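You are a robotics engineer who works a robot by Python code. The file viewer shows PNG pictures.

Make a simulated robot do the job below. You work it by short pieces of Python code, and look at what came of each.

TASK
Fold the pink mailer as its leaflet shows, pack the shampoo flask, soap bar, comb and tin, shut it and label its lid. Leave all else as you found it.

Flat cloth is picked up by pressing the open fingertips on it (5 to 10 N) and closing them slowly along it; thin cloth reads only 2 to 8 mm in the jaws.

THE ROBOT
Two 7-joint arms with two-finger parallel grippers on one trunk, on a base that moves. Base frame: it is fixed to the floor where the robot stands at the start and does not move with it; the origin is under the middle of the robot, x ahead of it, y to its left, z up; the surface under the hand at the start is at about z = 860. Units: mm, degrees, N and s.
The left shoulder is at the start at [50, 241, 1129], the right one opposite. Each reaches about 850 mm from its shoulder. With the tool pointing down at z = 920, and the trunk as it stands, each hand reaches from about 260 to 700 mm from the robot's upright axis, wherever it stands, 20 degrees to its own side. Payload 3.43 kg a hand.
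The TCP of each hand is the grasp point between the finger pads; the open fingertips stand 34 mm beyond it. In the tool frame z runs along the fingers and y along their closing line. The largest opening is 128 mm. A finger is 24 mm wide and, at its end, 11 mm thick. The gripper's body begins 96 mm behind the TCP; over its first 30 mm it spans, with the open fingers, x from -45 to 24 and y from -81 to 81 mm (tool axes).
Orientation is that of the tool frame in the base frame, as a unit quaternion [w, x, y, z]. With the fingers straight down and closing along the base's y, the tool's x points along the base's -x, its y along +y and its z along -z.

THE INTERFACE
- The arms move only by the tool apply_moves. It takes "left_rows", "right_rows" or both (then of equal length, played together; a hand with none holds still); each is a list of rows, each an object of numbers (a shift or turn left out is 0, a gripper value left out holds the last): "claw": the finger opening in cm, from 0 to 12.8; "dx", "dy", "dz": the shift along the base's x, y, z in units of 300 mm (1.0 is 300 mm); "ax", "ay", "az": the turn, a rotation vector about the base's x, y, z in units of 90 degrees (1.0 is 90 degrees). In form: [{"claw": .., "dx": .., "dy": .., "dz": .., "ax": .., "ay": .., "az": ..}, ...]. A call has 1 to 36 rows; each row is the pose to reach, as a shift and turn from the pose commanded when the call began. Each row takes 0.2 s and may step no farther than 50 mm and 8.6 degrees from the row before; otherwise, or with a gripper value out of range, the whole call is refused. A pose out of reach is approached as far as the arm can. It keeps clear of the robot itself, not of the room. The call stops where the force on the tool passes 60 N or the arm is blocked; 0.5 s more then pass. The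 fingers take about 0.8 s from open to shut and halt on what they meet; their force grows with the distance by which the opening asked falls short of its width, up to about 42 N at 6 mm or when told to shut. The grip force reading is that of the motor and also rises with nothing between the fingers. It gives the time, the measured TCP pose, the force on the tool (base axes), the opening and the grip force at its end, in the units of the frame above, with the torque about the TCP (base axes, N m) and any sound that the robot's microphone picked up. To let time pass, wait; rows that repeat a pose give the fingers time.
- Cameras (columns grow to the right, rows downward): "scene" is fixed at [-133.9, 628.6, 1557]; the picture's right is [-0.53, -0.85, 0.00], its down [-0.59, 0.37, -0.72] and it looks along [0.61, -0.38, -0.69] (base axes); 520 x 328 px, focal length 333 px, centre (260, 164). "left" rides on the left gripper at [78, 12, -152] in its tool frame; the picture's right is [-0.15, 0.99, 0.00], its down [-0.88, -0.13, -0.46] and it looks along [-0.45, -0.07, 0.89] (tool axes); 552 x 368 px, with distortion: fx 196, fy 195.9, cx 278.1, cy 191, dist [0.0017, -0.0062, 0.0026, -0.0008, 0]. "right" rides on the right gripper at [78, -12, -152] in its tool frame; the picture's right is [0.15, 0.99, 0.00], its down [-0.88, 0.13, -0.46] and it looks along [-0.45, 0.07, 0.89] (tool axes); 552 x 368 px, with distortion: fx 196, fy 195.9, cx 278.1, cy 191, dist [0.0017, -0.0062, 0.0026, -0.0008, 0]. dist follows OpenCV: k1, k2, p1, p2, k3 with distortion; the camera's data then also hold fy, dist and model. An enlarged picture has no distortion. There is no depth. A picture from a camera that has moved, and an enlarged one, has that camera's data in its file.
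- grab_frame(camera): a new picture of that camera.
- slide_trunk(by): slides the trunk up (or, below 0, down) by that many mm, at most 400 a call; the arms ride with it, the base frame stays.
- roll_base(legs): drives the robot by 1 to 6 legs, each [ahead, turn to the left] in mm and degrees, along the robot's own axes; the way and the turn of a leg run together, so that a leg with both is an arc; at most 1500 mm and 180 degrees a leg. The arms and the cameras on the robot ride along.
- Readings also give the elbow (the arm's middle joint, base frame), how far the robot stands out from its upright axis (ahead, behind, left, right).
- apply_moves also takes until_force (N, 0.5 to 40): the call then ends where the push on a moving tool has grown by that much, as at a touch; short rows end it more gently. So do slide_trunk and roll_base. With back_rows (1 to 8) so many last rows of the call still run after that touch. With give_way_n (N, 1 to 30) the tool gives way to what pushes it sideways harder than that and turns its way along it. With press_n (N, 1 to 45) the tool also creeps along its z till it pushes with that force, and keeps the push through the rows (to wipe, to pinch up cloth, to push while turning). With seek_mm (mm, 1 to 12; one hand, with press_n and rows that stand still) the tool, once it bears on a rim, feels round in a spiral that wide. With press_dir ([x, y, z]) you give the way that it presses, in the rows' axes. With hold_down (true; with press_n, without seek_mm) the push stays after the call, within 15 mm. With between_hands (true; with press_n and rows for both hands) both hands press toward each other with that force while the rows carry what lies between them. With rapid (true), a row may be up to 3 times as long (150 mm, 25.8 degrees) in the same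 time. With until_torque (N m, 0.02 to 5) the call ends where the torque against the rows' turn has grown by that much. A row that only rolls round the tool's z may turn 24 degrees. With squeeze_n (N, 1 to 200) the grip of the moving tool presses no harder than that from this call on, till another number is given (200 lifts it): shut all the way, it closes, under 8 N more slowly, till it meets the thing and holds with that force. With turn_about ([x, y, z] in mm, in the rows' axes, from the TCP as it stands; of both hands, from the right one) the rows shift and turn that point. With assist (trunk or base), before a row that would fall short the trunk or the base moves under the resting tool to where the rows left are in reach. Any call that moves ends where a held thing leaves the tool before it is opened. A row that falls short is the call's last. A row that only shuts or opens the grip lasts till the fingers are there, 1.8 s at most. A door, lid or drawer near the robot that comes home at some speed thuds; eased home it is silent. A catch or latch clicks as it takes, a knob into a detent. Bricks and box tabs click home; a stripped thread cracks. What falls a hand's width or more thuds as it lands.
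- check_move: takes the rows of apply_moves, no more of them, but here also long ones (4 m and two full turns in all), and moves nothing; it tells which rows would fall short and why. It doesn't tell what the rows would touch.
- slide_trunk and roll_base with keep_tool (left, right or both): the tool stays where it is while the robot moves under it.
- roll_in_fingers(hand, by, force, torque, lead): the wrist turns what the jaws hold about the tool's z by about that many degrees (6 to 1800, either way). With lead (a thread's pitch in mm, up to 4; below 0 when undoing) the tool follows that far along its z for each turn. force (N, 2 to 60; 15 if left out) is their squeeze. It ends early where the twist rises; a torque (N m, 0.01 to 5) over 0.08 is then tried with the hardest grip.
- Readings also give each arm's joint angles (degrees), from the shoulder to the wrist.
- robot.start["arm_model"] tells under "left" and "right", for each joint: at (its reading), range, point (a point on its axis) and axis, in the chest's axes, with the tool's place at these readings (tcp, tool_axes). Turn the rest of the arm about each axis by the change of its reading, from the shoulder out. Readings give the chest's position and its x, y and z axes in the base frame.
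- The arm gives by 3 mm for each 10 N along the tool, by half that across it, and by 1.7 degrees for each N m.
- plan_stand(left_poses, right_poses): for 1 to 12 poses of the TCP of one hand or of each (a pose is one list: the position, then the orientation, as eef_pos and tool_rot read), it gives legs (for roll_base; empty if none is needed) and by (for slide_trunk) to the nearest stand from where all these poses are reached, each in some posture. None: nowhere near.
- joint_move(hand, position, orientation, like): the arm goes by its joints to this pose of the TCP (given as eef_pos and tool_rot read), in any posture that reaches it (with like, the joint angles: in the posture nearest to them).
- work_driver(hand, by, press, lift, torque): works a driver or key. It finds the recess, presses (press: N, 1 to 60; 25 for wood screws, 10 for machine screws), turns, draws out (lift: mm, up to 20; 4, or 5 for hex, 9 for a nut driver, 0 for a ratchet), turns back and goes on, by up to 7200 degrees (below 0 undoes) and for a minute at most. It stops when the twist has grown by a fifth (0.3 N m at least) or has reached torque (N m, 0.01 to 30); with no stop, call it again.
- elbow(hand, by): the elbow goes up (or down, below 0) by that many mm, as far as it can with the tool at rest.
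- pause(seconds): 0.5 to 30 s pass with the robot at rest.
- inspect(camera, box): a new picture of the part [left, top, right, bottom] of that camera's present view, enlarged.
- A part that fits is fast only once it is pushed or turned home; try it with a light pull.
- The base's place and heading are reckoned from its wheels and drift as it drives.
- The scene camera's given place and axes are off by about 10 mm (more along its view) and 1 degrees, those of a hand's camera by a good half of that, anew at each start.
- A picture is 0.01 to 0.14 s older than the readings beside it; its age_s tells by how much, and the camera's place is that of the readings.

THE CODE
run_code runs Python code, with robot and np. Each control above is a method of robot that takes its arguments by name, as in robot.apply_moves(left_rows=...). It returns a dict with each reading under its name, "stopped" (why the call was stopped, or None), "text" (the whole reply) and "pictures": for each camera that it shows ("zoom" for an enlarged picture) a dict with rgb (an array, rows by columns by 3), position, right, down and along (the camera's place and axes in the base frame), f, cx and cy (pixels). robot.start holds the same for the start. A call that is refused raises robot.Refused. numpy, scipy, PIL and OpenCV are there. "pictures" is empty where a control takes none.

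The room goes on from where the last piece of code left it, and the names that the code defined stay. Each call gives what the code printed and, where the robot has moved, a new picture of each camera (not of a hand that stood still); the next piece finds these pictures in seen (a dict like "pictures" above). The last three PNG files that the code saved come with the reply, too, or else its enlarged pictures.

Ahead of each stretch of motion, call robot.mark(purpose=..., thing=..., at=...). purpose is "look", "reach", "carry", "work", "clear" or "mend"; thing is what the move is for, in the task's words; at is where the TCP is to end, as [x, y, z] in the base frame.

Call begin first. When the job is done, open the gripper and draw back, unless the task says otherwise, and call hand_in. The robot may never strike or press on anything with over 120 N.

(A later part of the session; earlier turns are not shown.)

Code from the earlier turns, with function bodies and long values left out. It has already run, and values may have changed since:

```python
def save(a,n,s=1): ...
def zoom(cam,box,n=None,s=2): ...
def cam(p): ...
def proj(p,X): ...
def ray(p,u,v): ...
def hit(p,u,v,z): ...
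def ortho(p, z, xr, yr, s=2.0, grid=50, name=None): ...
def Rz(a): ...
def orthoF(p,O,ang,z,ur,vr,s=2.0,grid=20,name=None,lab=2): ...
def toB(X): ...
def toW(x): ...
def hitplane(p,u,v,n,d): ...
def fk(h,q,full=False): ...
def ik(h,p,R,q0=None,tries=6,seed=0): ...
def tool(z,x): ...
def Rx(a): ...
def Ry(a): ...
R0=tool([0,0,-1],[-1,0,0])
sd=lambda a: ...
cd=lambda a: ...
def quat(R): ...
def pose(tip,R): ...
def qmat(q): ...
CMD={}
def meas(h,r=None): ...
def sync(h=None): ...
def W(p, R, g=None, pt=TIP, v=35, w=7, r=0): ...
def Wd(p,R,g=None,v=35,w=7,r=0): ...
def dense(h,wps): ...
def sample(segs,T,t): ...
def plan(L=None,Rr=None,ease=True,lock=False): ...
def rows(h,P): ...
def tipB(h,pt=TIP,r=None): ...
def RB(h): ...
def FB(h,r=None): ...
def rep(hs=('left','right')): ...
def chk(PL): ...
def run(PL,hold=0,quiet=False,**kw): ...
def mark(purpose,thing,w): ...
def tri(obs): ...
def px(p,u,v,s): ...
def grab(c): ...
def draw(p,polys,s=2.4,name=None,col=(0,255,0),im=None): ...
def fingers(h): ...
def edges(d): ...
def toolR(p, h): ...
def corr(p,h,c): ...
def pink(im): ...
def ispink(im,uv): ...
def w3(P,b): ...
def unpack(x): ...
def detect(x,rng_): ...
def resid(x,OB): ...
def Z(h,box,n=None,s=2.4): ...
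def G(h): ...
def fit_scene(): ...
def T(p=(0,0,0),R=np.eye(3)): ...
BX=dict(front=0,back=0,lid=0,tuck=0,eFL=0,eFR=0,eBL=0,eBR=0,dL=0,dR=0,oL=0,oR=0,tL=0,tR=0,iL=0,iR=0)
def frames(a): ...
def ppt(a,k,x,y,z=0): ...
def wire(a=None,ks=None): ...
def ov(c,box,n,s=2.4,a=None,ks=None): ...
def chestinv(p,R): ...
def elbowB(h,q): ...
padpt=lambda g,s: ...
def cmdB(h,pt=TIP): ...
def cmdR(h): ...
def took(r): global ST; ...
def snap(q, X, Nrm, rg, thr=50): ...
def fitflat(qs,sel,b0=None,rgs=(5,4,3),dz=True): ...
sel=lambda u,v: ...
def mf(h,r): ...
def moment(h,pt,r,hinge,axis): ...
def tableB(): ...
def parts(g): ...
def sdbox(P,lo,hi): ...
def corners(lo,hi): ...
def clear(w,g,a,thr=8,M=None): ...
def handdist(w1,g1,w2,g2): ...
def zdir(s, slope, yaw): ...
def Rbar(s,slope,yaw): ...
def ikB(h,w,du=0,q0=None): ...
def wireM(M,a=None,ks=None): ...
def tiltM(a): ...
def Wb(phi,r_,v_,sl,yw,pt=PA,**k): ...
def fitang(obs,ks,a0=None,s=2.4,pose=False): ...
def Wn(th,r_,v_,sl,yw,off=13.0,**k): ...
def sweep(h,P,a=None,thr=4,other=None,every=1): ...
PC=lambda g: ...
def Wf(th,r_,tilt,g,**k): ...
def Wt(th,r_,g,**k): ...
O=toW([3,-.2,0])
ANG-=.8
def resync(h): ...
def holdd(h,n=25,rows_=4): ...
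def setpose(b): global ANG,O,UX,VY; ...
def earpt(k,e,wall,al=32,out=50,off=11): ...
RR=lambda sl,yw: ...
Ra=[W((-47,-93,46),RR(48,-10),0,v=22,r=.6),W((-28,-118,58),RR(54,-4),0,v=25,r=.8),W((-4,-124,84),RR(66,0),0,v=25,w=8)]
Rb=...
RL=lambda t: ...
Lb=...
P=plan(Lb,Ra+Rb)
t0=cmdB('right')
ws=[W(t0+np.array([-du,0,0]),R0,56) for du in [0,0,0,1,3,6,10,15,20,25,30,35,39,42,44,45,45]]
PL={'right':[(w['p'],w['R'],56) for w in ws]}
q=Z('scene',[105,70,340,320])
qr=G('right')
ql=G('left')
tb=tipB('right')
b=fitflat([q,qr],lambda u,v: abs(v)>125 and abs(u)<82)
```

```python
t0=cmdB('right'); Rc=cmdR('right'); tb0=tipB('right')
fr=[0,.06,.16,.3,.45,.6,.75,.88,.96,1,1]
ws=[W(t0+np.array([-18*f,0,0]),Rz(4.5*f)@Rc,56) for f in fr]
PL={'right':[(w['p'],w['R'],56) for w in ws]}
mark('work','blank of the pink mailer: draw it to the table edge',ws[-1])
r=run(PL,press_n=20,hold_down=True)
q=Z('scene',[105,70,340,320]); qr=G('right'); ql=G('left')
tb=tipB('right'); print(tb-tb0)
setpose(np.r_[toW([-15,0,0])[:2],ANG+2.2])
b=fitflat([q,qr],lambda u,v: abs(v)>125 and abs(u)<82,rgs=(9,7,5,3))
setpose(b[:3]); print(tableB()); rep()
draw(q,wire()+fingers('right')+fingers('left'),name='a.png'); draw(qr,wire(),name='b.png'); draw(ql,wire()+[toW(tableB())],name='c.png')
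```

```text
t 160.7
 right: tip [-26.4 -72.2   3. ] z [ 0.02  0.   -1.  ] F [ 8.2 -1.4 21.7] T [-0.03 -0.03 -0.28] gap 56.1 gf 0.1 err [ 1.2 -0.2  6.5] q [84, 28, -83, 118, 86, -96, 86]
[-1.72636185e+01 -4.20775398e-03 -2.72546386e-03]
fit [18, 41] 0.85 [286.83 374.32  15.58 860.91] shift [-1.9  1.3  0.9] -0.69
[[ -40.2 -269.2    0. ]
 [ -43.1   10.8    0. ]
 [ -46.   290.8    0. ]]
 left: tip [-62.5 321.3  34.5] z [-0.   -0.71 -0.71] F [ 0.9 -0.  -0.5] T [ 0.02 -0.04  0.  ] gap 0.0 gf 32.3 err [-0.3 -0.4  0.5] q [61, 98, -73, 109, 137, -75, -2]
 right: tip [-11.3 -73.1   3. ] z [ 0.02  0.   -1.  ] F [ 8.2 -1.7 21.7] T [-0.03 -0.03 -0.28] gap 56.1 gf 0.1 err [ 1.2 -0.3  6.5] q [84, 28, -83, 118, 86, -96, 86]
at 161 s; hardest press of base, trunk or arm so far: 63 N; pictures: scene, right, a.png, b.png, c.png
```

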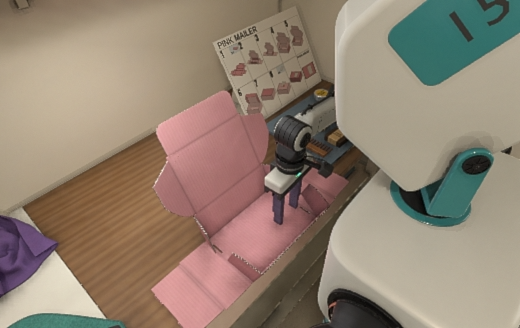

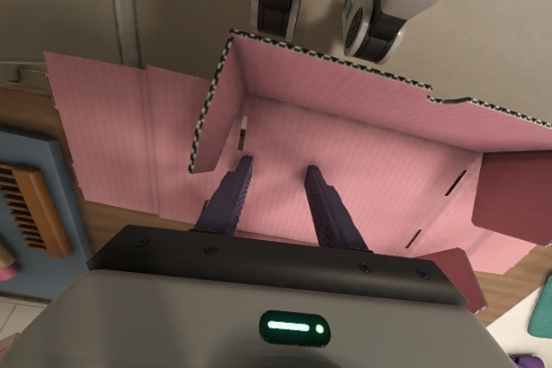

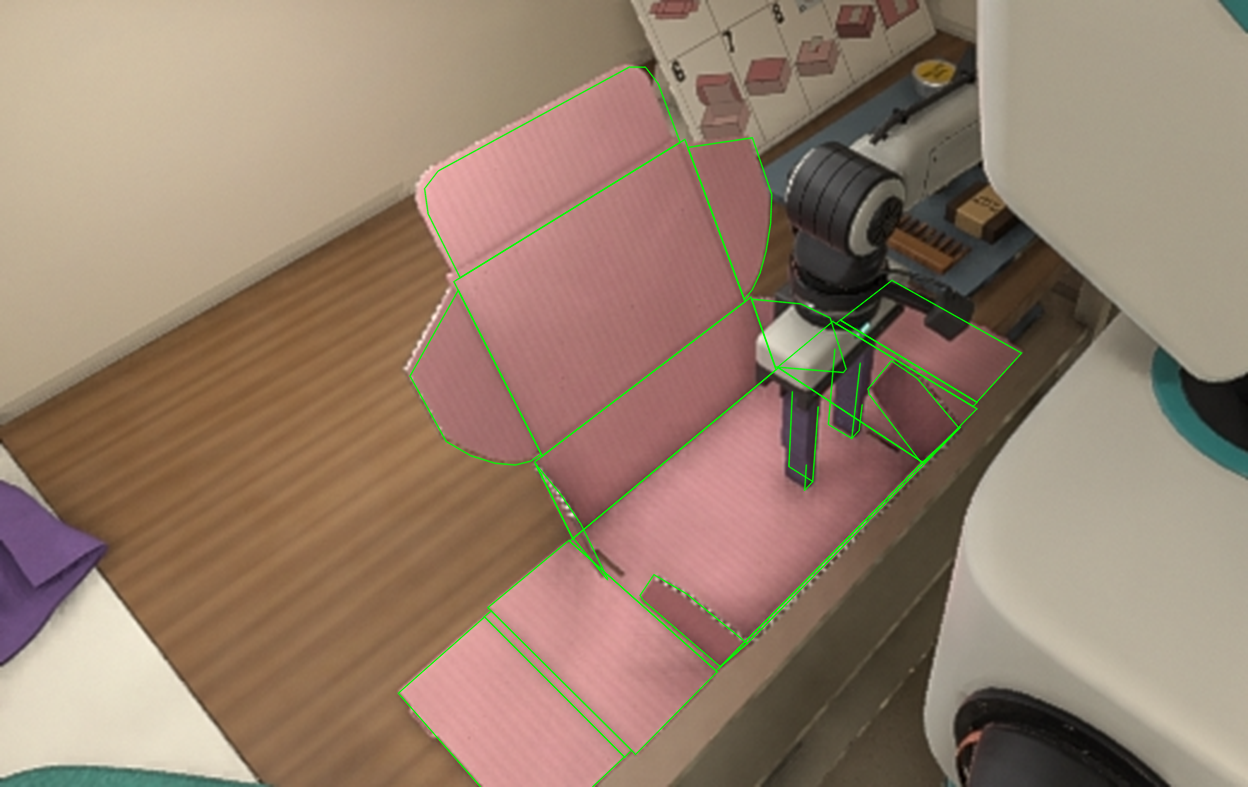

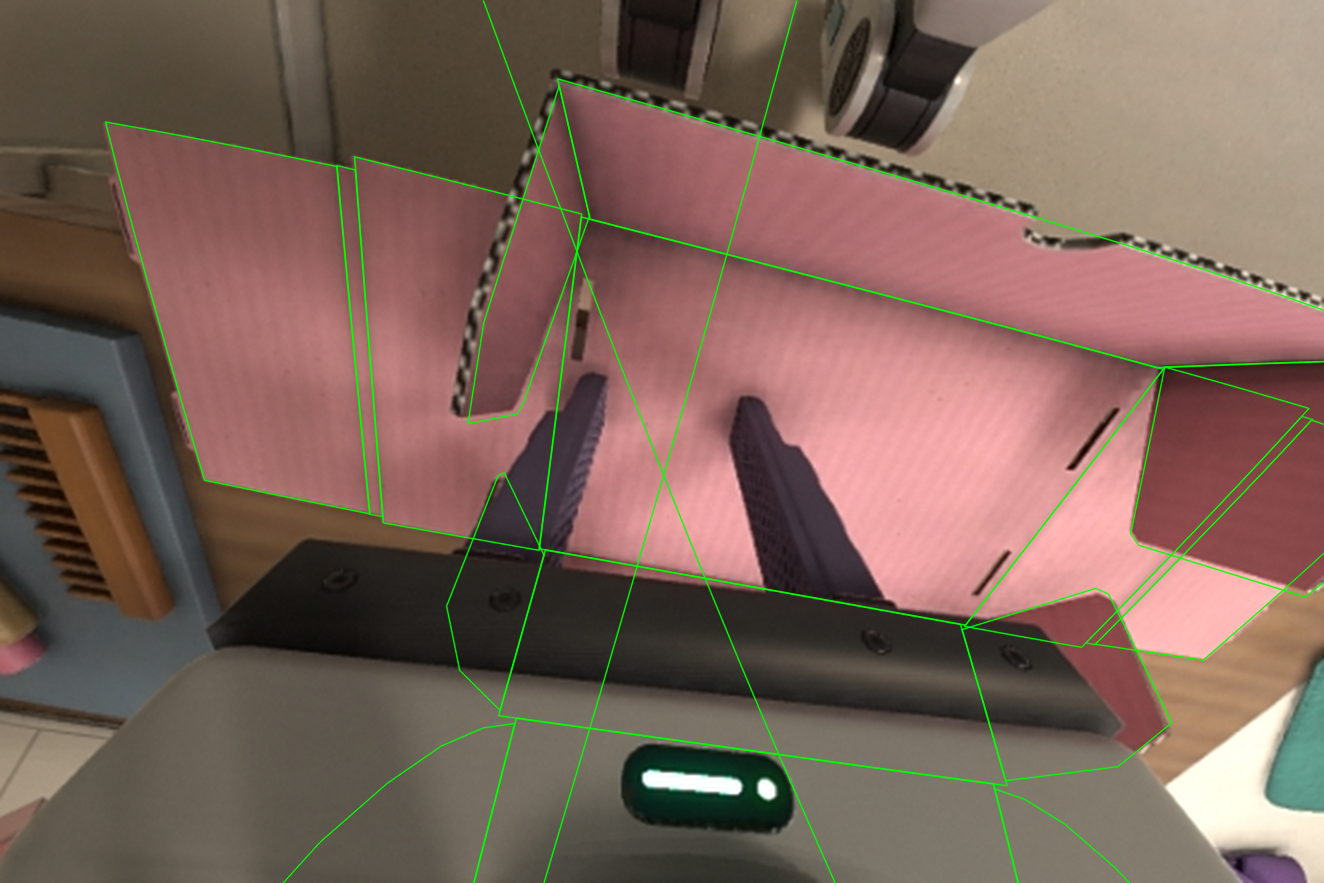

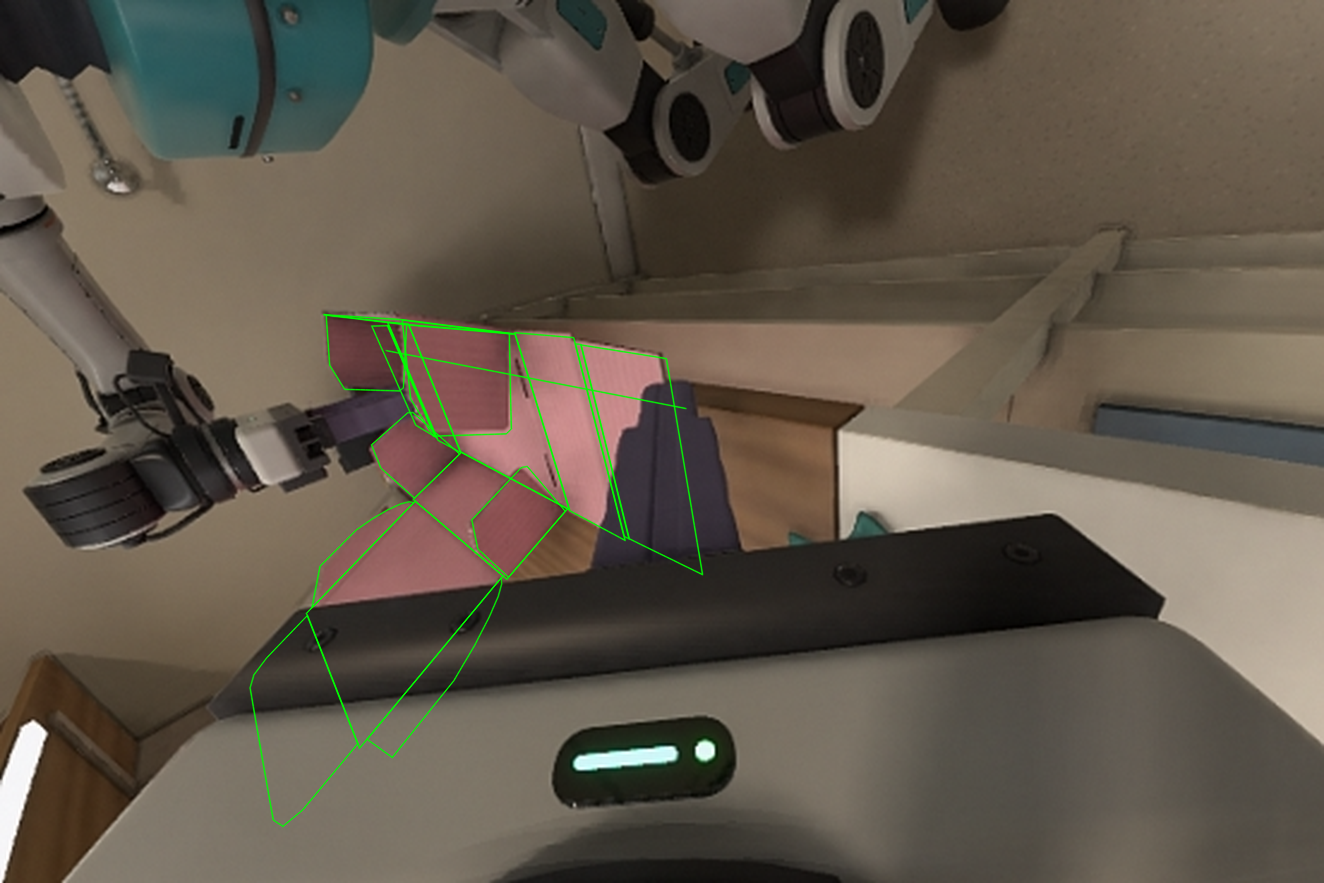

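```python
def e2(a): return np.array([cd(a),sd(a)])
def sidecfg(to,tt,ti=None):
    ti=tt if ti is None else ti
    H=np.array([122.5,.8]); H1=H+78*e2(to); H2=H1+6.2*e2(to+tt); ph=to+tt+ti
    return H1,H2,ph
def sidetip(to,tt,sg,r=55,s=21,ti=None):
    H1,H2,ph=sidecfg(to,tt,ti); nw=e2(ph+90); n=e2(sg+90)
    if ph<sg: return H2+76.1*e2(ph)-.8*nw-s*e2(sg)-11*n
    return H2+r*e2(ph)-.8*nw-11*n
def SW(s,u,vw,sg,g=0,**k):   # s=+1 left side, -1 right side; sg: slope of the hand from the outward horizontal
    return W((u,s*vw[0],vw[1]),Rx(-s*(90-sg))@R0,g,**k)
sch=[(0,0,45),(10,1.5,45),(22,4,45),(36,7,47),(50,9.5,52),(64,12,58)]
L=[SW(1,-66,(306,0),45,v=20,r=.6),SW(1,-66,(286,-25),45,v=14,r=.3)]
for to,tt,sg in sch:
    vw=sidetip(to,tt,sg); L.append(SW(1,-66,vw,sg,v=15)); print(to,vw.round(),clear(L[-1],0,dict(BX,oL=to,tL=tt,iL=tt),4),ikB('left',L[-1]))
P=plan(L,None); chk(P); sweep('left',P['left'][:7],thr=4)
```

```text
0 [276. -23.] f-/iL:-0 f+/table:-30 f-/table:-23 F+/table:-11 F-/table:1 (0.0, [49, 95, -71, 114, 133, -62, -2], [-336.0, 543.0, 278.0])
10 [273.   9.] f-/iL:-0 f+/table:2 f-/table:9 (0.0, [58, 96, -73, 116, 133, -65, 3], [-345.0, 542.0, 281.0])
22 [260.  47.] f-/iL:-0 (0.0, [64, 97, -72, 119, 134, -69, 10], [-349.0, 542.0, 282.0])
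36 [234.  85.] f-/iL:-0 (0.0, [65, 95, -63, 124, 132, -71, 22], [-340.0, 542.0, 280.0])
50 [205. 110.] f-/iL:-0 (0.0, [41, 87, -28, 128, 126, -77, 39], [-306.0, 542.0, 262.0])
64 [170. 126.] f-/iL:-0 (0.0, [83, 78, -63, 131, 121, -80, 55], [-251.0, 533.0, 267.0])
20 rows: every row is in reach
  row 1 [-65. 310.   8.] f+/table:0 f-/table:8 999
  row 2 [-66. 301.  -6.] f+/table:-14 f-/table:-6 F+/table:6 999
  row 3 [-66. 293. -16.] f+/table:-24 f-/table:-16 F+/table:-4 F-/table:8 999
  row 4 [-66. 283. -24.] f+/table:-32 f-/table:-24 F+/table:-12 F-/table:-0 999
  row 5 [-66. 275. -16.] f-/iL:-5 f+/table:-24 f-/table:-16 F+/table:-4 F-/table:8 999
  row 6 [-66. 274.  -2.] f+/iL:-6 f-/iL:-2 f+/table:-9 f-/table:-2 F+/table:10 999
at 161 s; hardest press of base, trunk or arm so far: 63 N; pictures: scene
```

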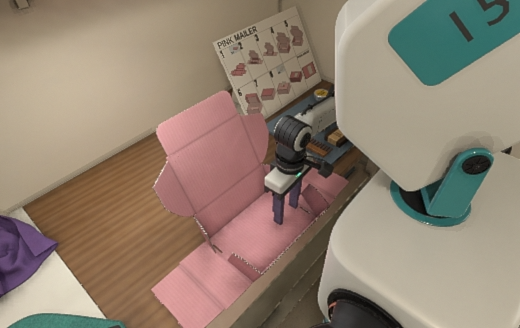

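```python
t0=cmdB('right'); Rc=cmdR('right')
ws=[W(t0+np.array([4.5*f,0,0]),Rz(-1*f)@Rc,56) for f in (.5,1,1)]
mark('work','hold the floor of the pink mailer',ws[-1])
r=run({'right':[(w['p'],w['R'],56) for w in ws]},press_n=28,hold_down=True)
mark('work','left side wall of the pink mailer: raise it',L[-1])
r=run(plan(L,None),hold=0)
rep(('right',))
aa=dict(BX,oL=64,tL=12,iL=12)
q=Z('scene',[105,70,340,320]); qr=G('right'); ql=G('left')
draw(q,wire(aa)+fingers('left'),name='a.png'); draw(qr,wire(aa,['floor','oL','tL','iL','eFL','eBL']),name='b.png'); draw(ql,wire(aa,['floor','oL','tL','iL','eFL','eBL']),name='c.png')
```

```text
t 161.6
 right: tip [-11.3 -73.2   2.9] z [ 0.01  0.   -1.  ] F [-0.1 -2.5 27.7] T [-0.19  0.15  0.26] gap 56.1 gf 0.0 err [-0.  -0.4  8.3] q [84, 28, -83, 117, 87, -96, 86]
t 166.1
 left: tip [-67.7 170.4 127.2] z [ 0.01 -0.53 -0.85] F [ 0.4  0.1 -1.3] T [ 0.02  0.01 -0.03] gap 0.0 gf 32.5 err [-1.9  0.1  1.2] q [77, 77, -57, 132, 120, -81, 56]
 right: tip [-11.2 -73.    2.9] z [ 0.01  0.   -1.  ] F [ 0.1 -2.1 29.4] T [-0.26  0.2   0.3 ] gap 56.1 gf 0.1 err [-0.  -0.3  8.3] q [83, 28, -83, 117, 86, -96, 85]
at 166 s; hardest press of base, trunk or arm so far: 63 N; pictures: scene, left, a.png, b.png, c.png
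```

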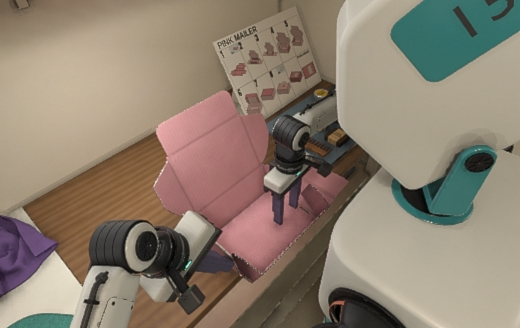

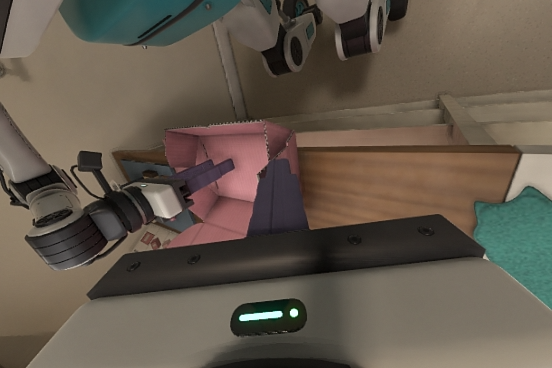

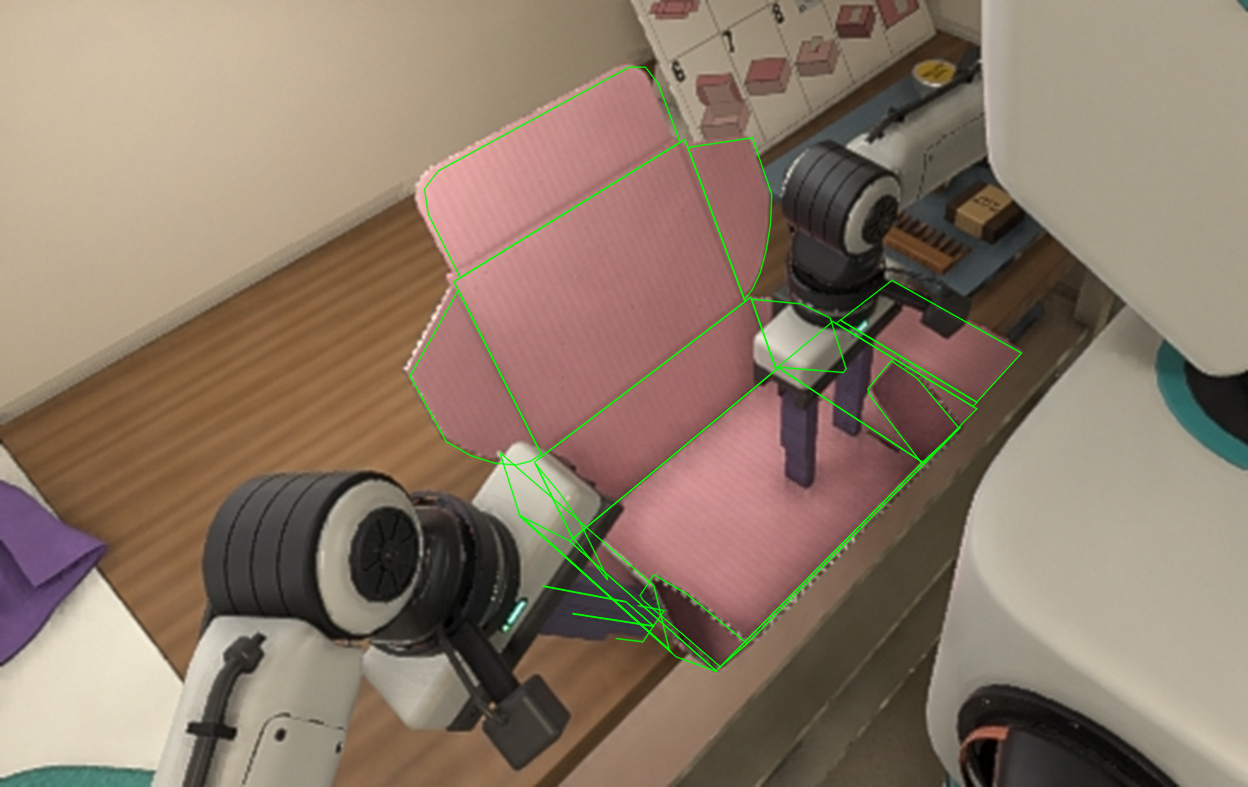

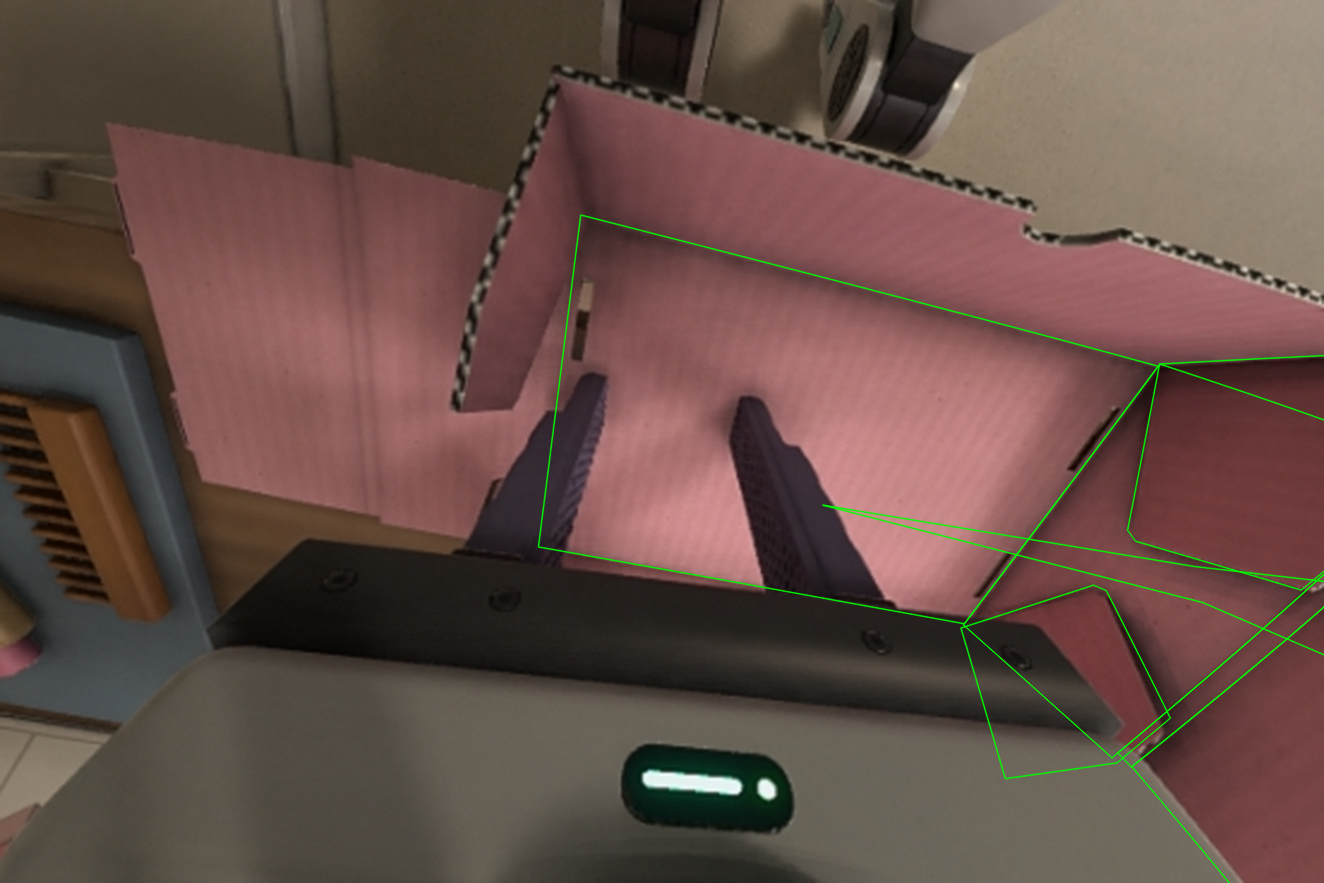

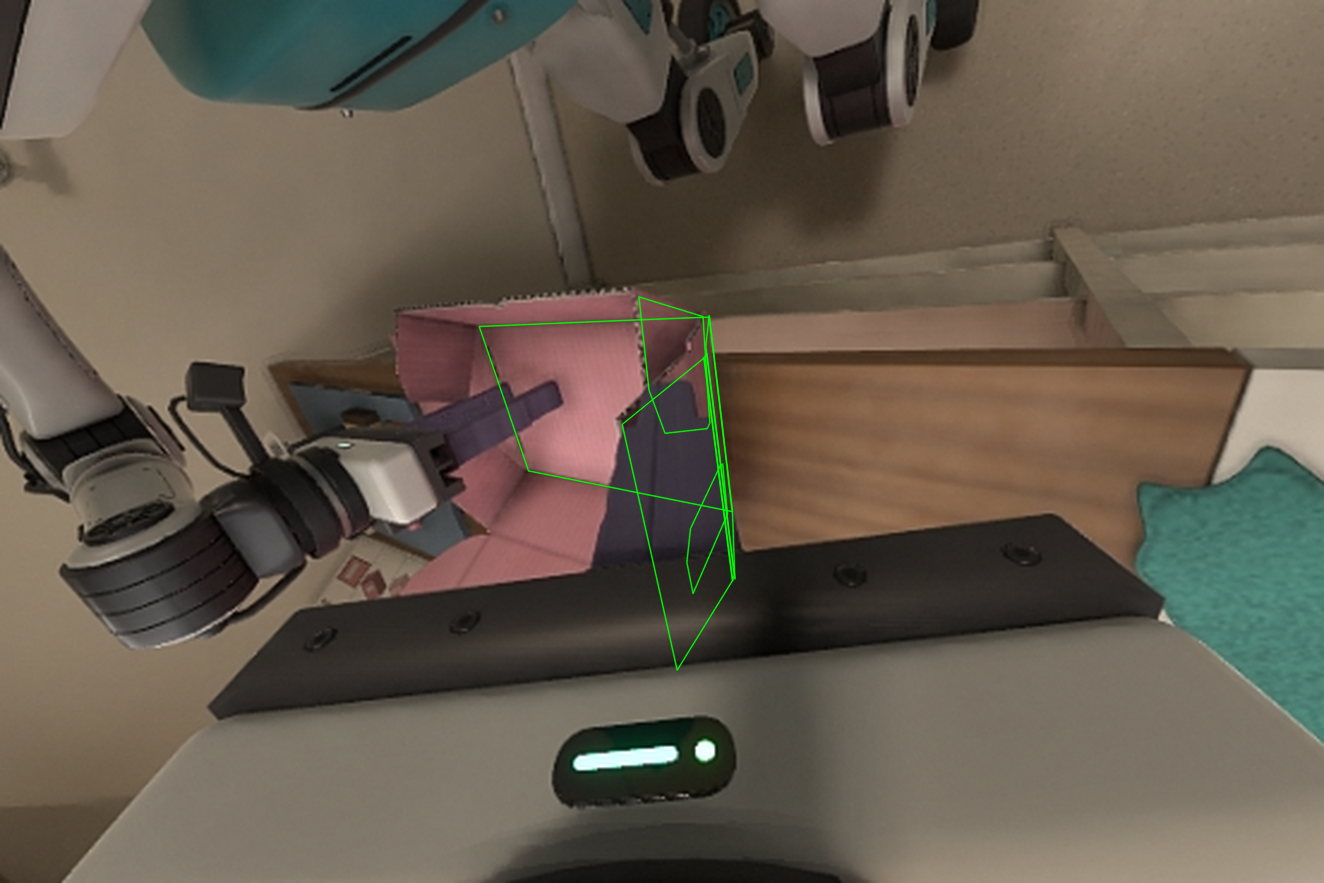

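```python
zl=Z('left',[235,105,335,205]); im=draw(zl,[],name='a.png'); draw(zl,wire(aa,['floor','oL','tL','iL','eFL','front']),name='b.png'); print(im.shape)
r=robot.pause(seconds=0.5) if False else None
print(FB('left'))
```

```text
(892, 1324, 3)
[ 0.43901578  0.0852358  -1.3       ]
at 166 s; hardest press of base, trunk or arm so far: 63 N; pictures: a.png, b.png
```

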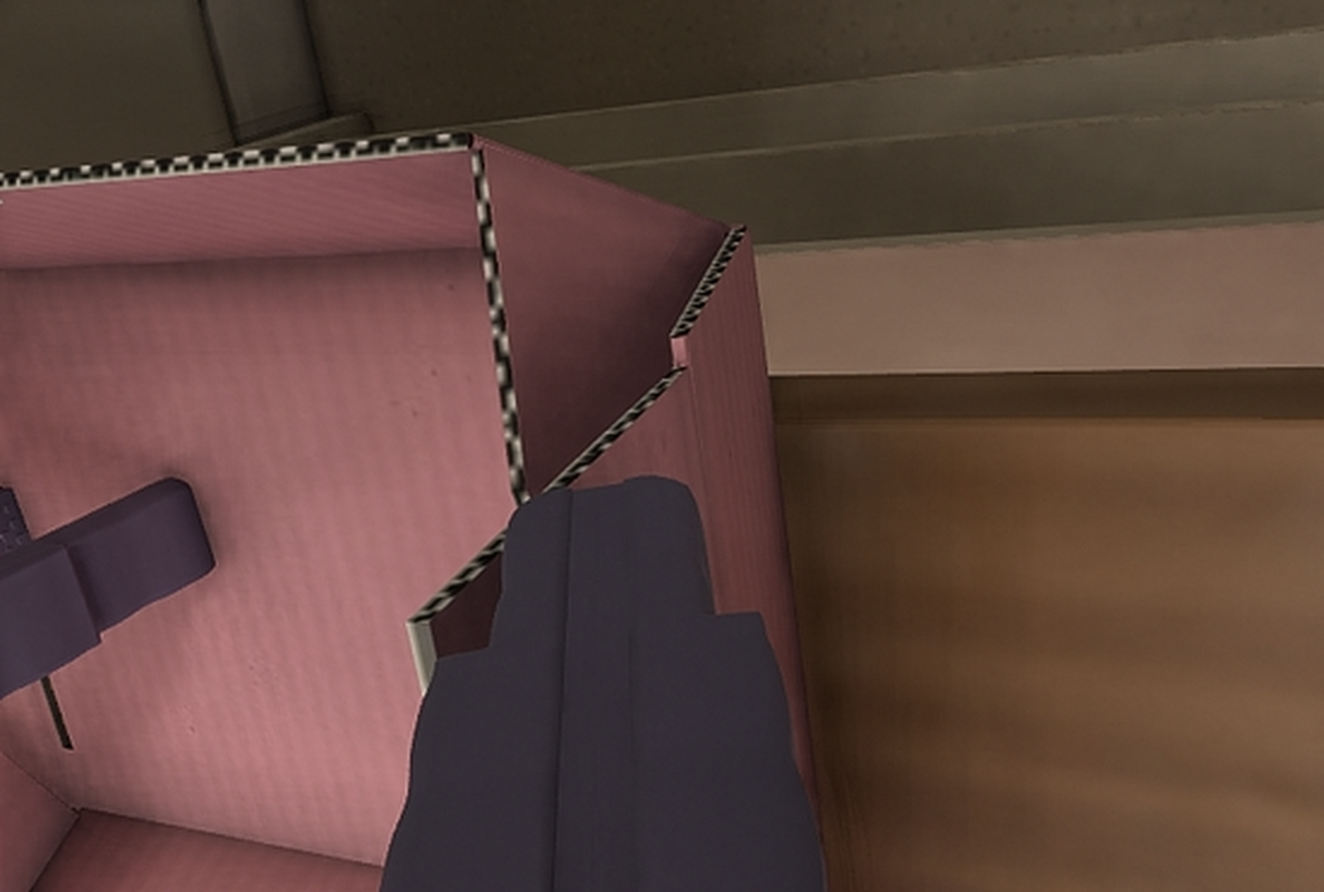

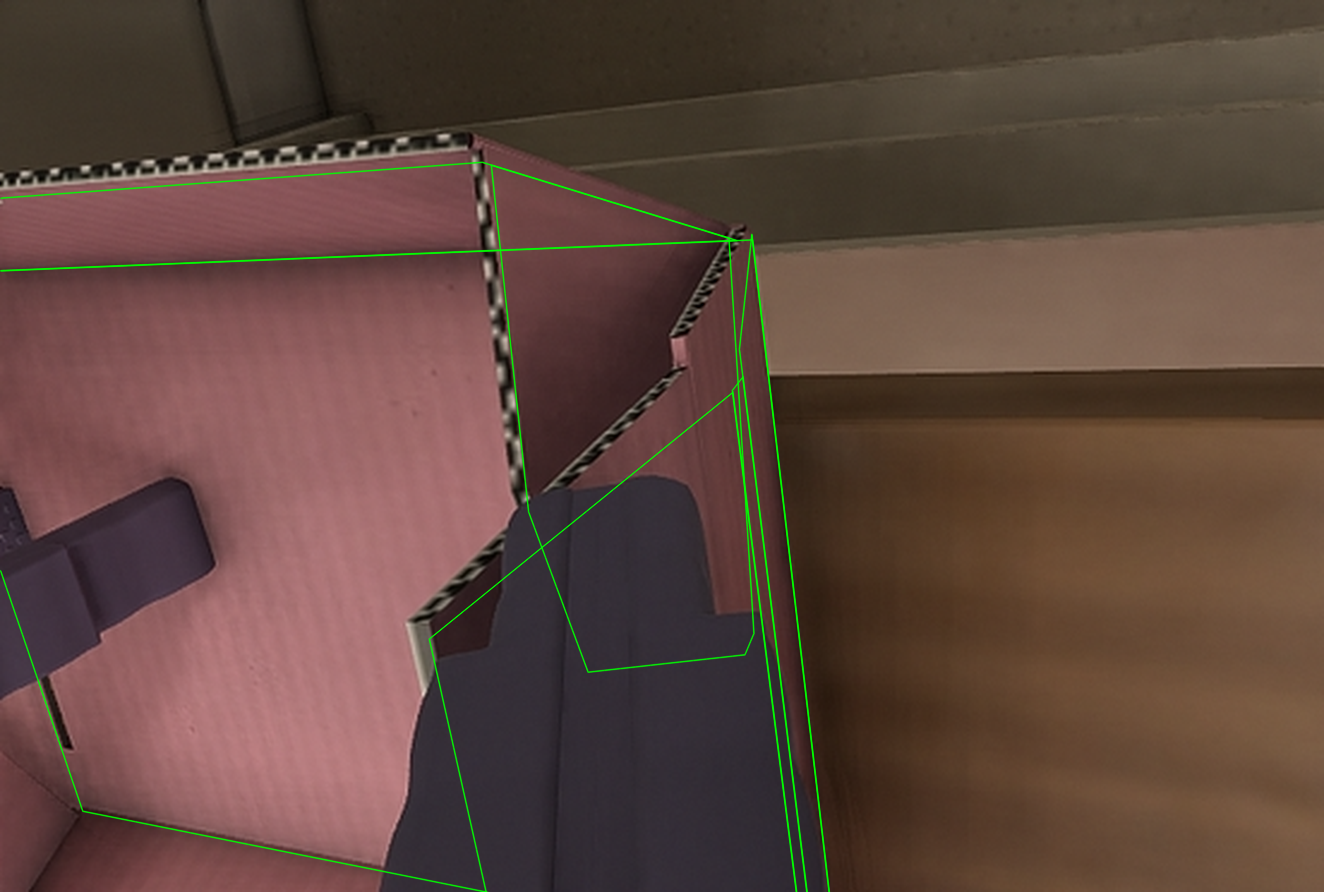

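```python
a=fitang([(zl,738,230,'oL',-80,0),(zl,678,336,'oL',-80,78),(zl,680,369,'tL',-76,0),(zl,418,620,'iL',-73,76.1),(zl,475,140,'front',-77.2,119.3),(zl,78,810,'floor',79,-122.5)],['oL','tL','iL','front'],aa,pose=True)
a=fitang([(zl,738,230,'oL',-80,0),(zl,678,336,'oL',-80,78),(zl,680,369,'tL',-76,0),(zl,418,620,'iL',-73,76.1),(zl,475,140,'front',-77.2,119.3),(zl,78,810,'floor',79,-122.5)],['oL','tL','iL','front'],aa)
```

```text
{'oL': 69.0, 'tL': -11.6, 'iL': 25.9, 'front': 66.9} [-1.1 -1.5  0.3] [1.2 0.8 0.2 0.8 1.1 0.5]
{'oL': 70.3, 'tL': -59.1, 'iL': 76.5, 'front': 65.8}  [2.6 2.9 2.2 1.2 1.2 1.4]
at 166 s; hardest press of base, trunk or arm so far: 63 N; pictures: none, as the robot has not moved
```

```python
BX.update(oL=69,tL=7,iL=7,front=67)
sch=[(75,15,60,64,-48),(82,17,65,72,-24),(88,26,66,80,-12),(90,38,65,87,-12),(90,50,63,90,-12)]
L=[]
for to,be,r_,sg,u in sch:
    vw=sidetip(to,be/2,sg,r=r_); L.append(SW(1,u,vw,sg,v=13,w=5)); print(to,be,vw.round(),clear(L[-1],0,dict(BX,oL=to,tL=be/2,iL=be/2),6),ikB('left',L[-1]),handdist(L[-1],0,dict(zip('pR',meas('right'))),56))
P=plan(L,None); chk(P)
mark('work','left side wall of the pink mailer: up, inner wall over',L[-1])
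r=run(P); rep(('right',))
aa=dict(BX,oL=90,tL=25,iL=25)
q=Z('scene',[105,70,340,320]); qr=G('right'); ql=G('left'); zl=Z('left',[215,120,365,220])
ks=['floor','oL','tL','iL','eFL','eBL','front','back']
draw(q,wire(aa)+fingers('left'),name='a.png'); draw(qr,wire(aa,ks),name='b.png'); draw(zl,wire(aa,ks),name='c.png')
```

```text
75 15 [154. 137.] f-/iL:0 (0.0, [94, 68, -71, 128, 118, -84, 63], [-200.0, 515.0, 288.0]) 147
82 17 [134. 145.] f-/iL:-0 (0.0, [104, 55, -79, 122, 115, -87, 69], [-148.0, 480.0, 322.0]) 125
88 26 [109. 144.] f-/iL:0 (0.0, [113, 43, -90, 117, 115, -87, 74], [-114.0, 435.0, 367.0]) 78
90 38 [ 92. 136.] f-/iL:-0 (0.0, [117, 34, -94, 114, 115, -88, 78], [-93.0, 395.0, 392.0]) 45
90 50 [ 83. 126.] f-/iL:1 (0.0, [117, 30, -96, 113, 114, -88, 80], [-83.0, 375.0, 397.0]) 29
12 rows: every row is in reach
t 169.0
 left: tip [-14.1  83.7 127.5] z [ 0.  0. -1.] F [0.8 0.3 3.8] T [-0.03 -0.02  0.  ] gap 0.0 gf 32.3 err [-2.2  0.5  2. ] q [100, 29, -77, 113, 106, -103, 85]
 right: tip [-11.2 -73.1   2.9] z [ 0.01  0.   -1.  ] F [-0.9 -1.9 28.8] T [-0.23  0.2   0.19] gap 56.1 gf 0.0 err [-0.  -0.3  8.3] q [83, 28, -83, 117, 86, -96, 86]
at 169 s; hardest press of base, trunk or arm so far: 63 N; pictures: scene, left, a.png, b.png, c.png
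```

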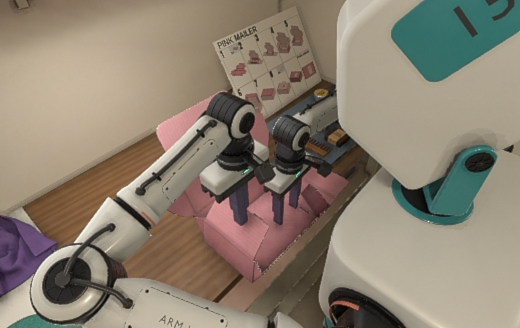

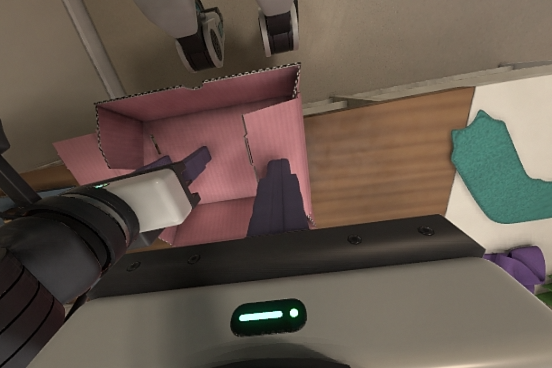

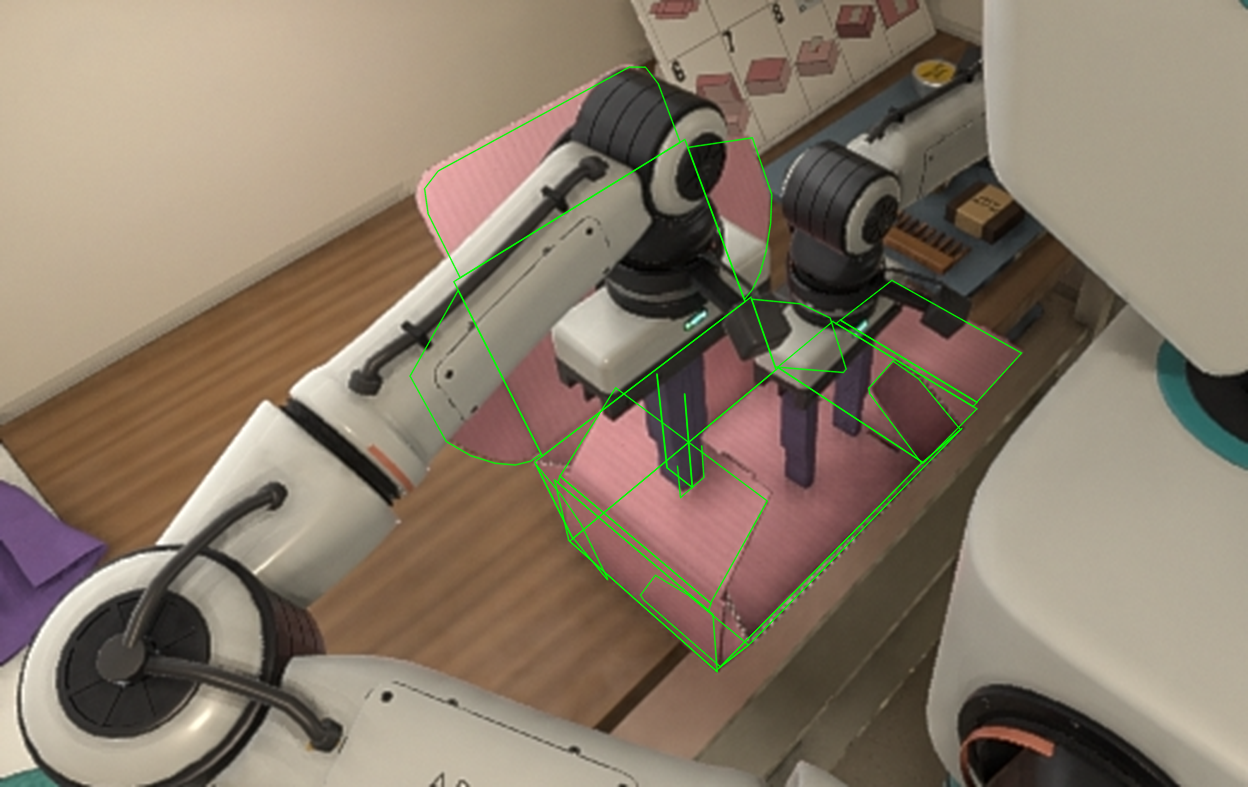

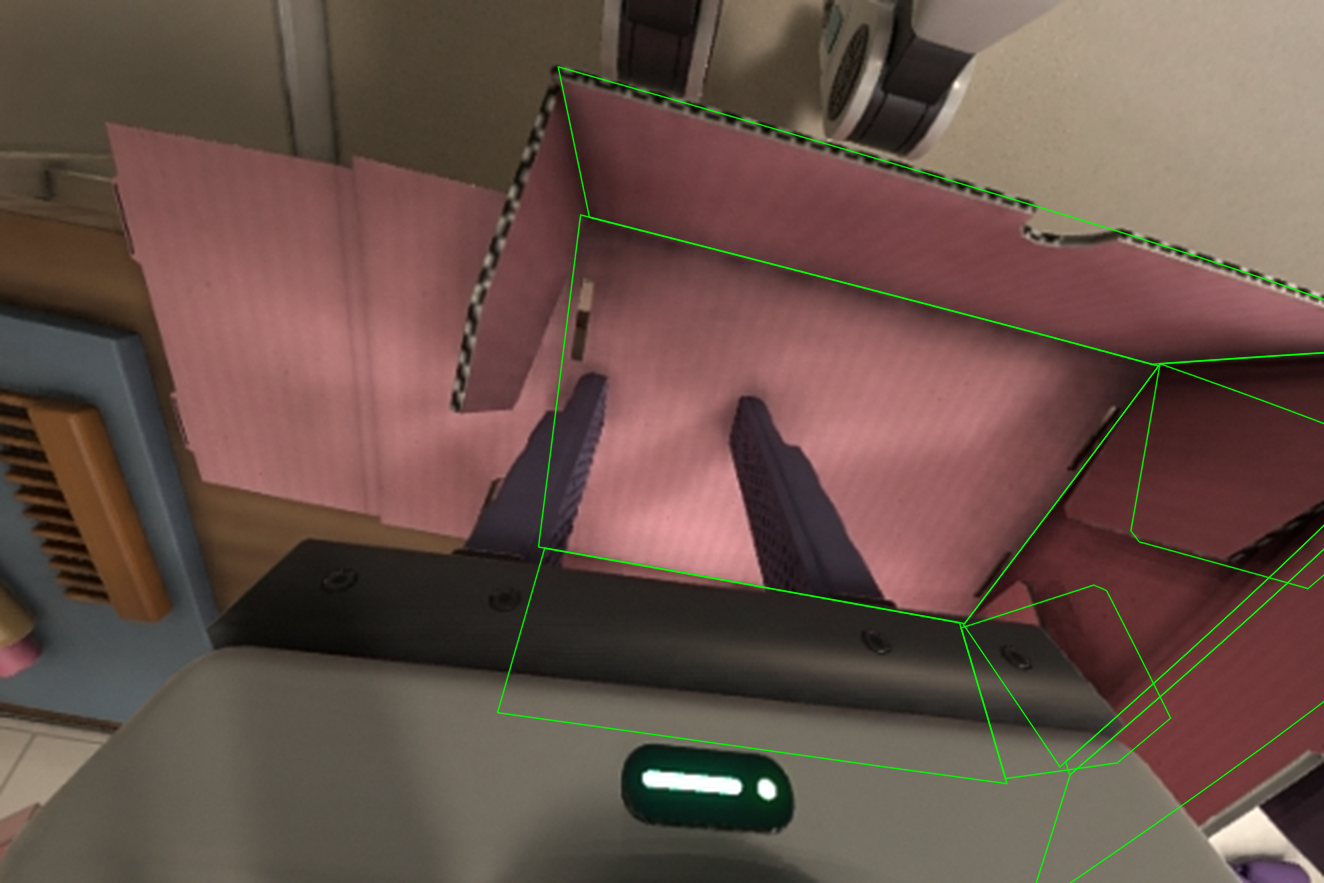

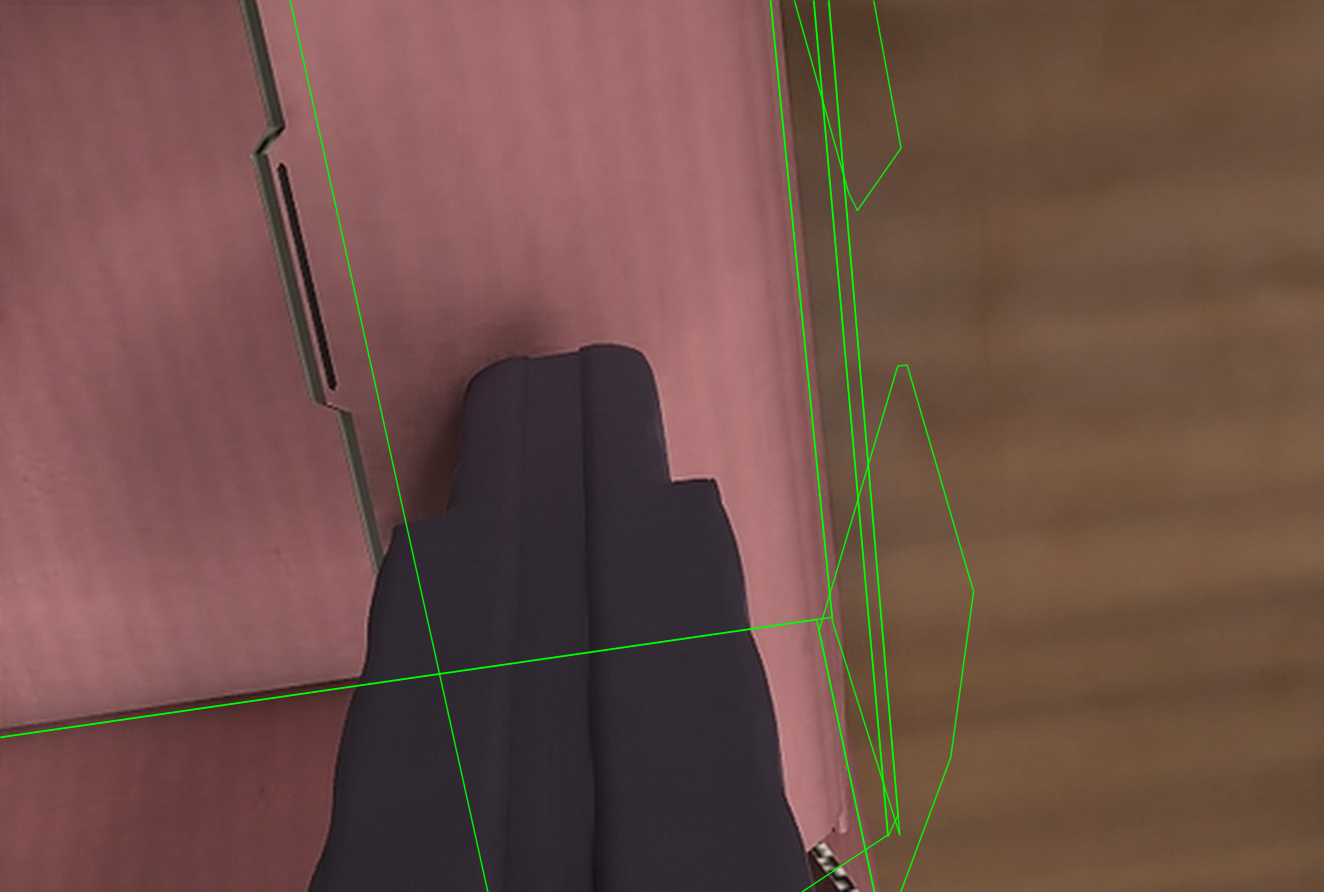

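```python
zl=Z('left',[200,50,380,240]); im=draw(zl,[],name='a.png'); print(im.shape)
zr=Z('right',[400,130,552,368]); im=draw(zr,[],name='b.png'); print(im.shape)
zs=Z('scene',[190,190,300,290]); im=draw(zs,[],name='c.png'); print(im.shape)
```

```text
(892, 1324, 3)
(892, 1324, 3)
(787, 1248, 3)
at 169 s; hardest press of base, trunk or arm so far: 63 N; pictures: a.png, b.png, c.png
```

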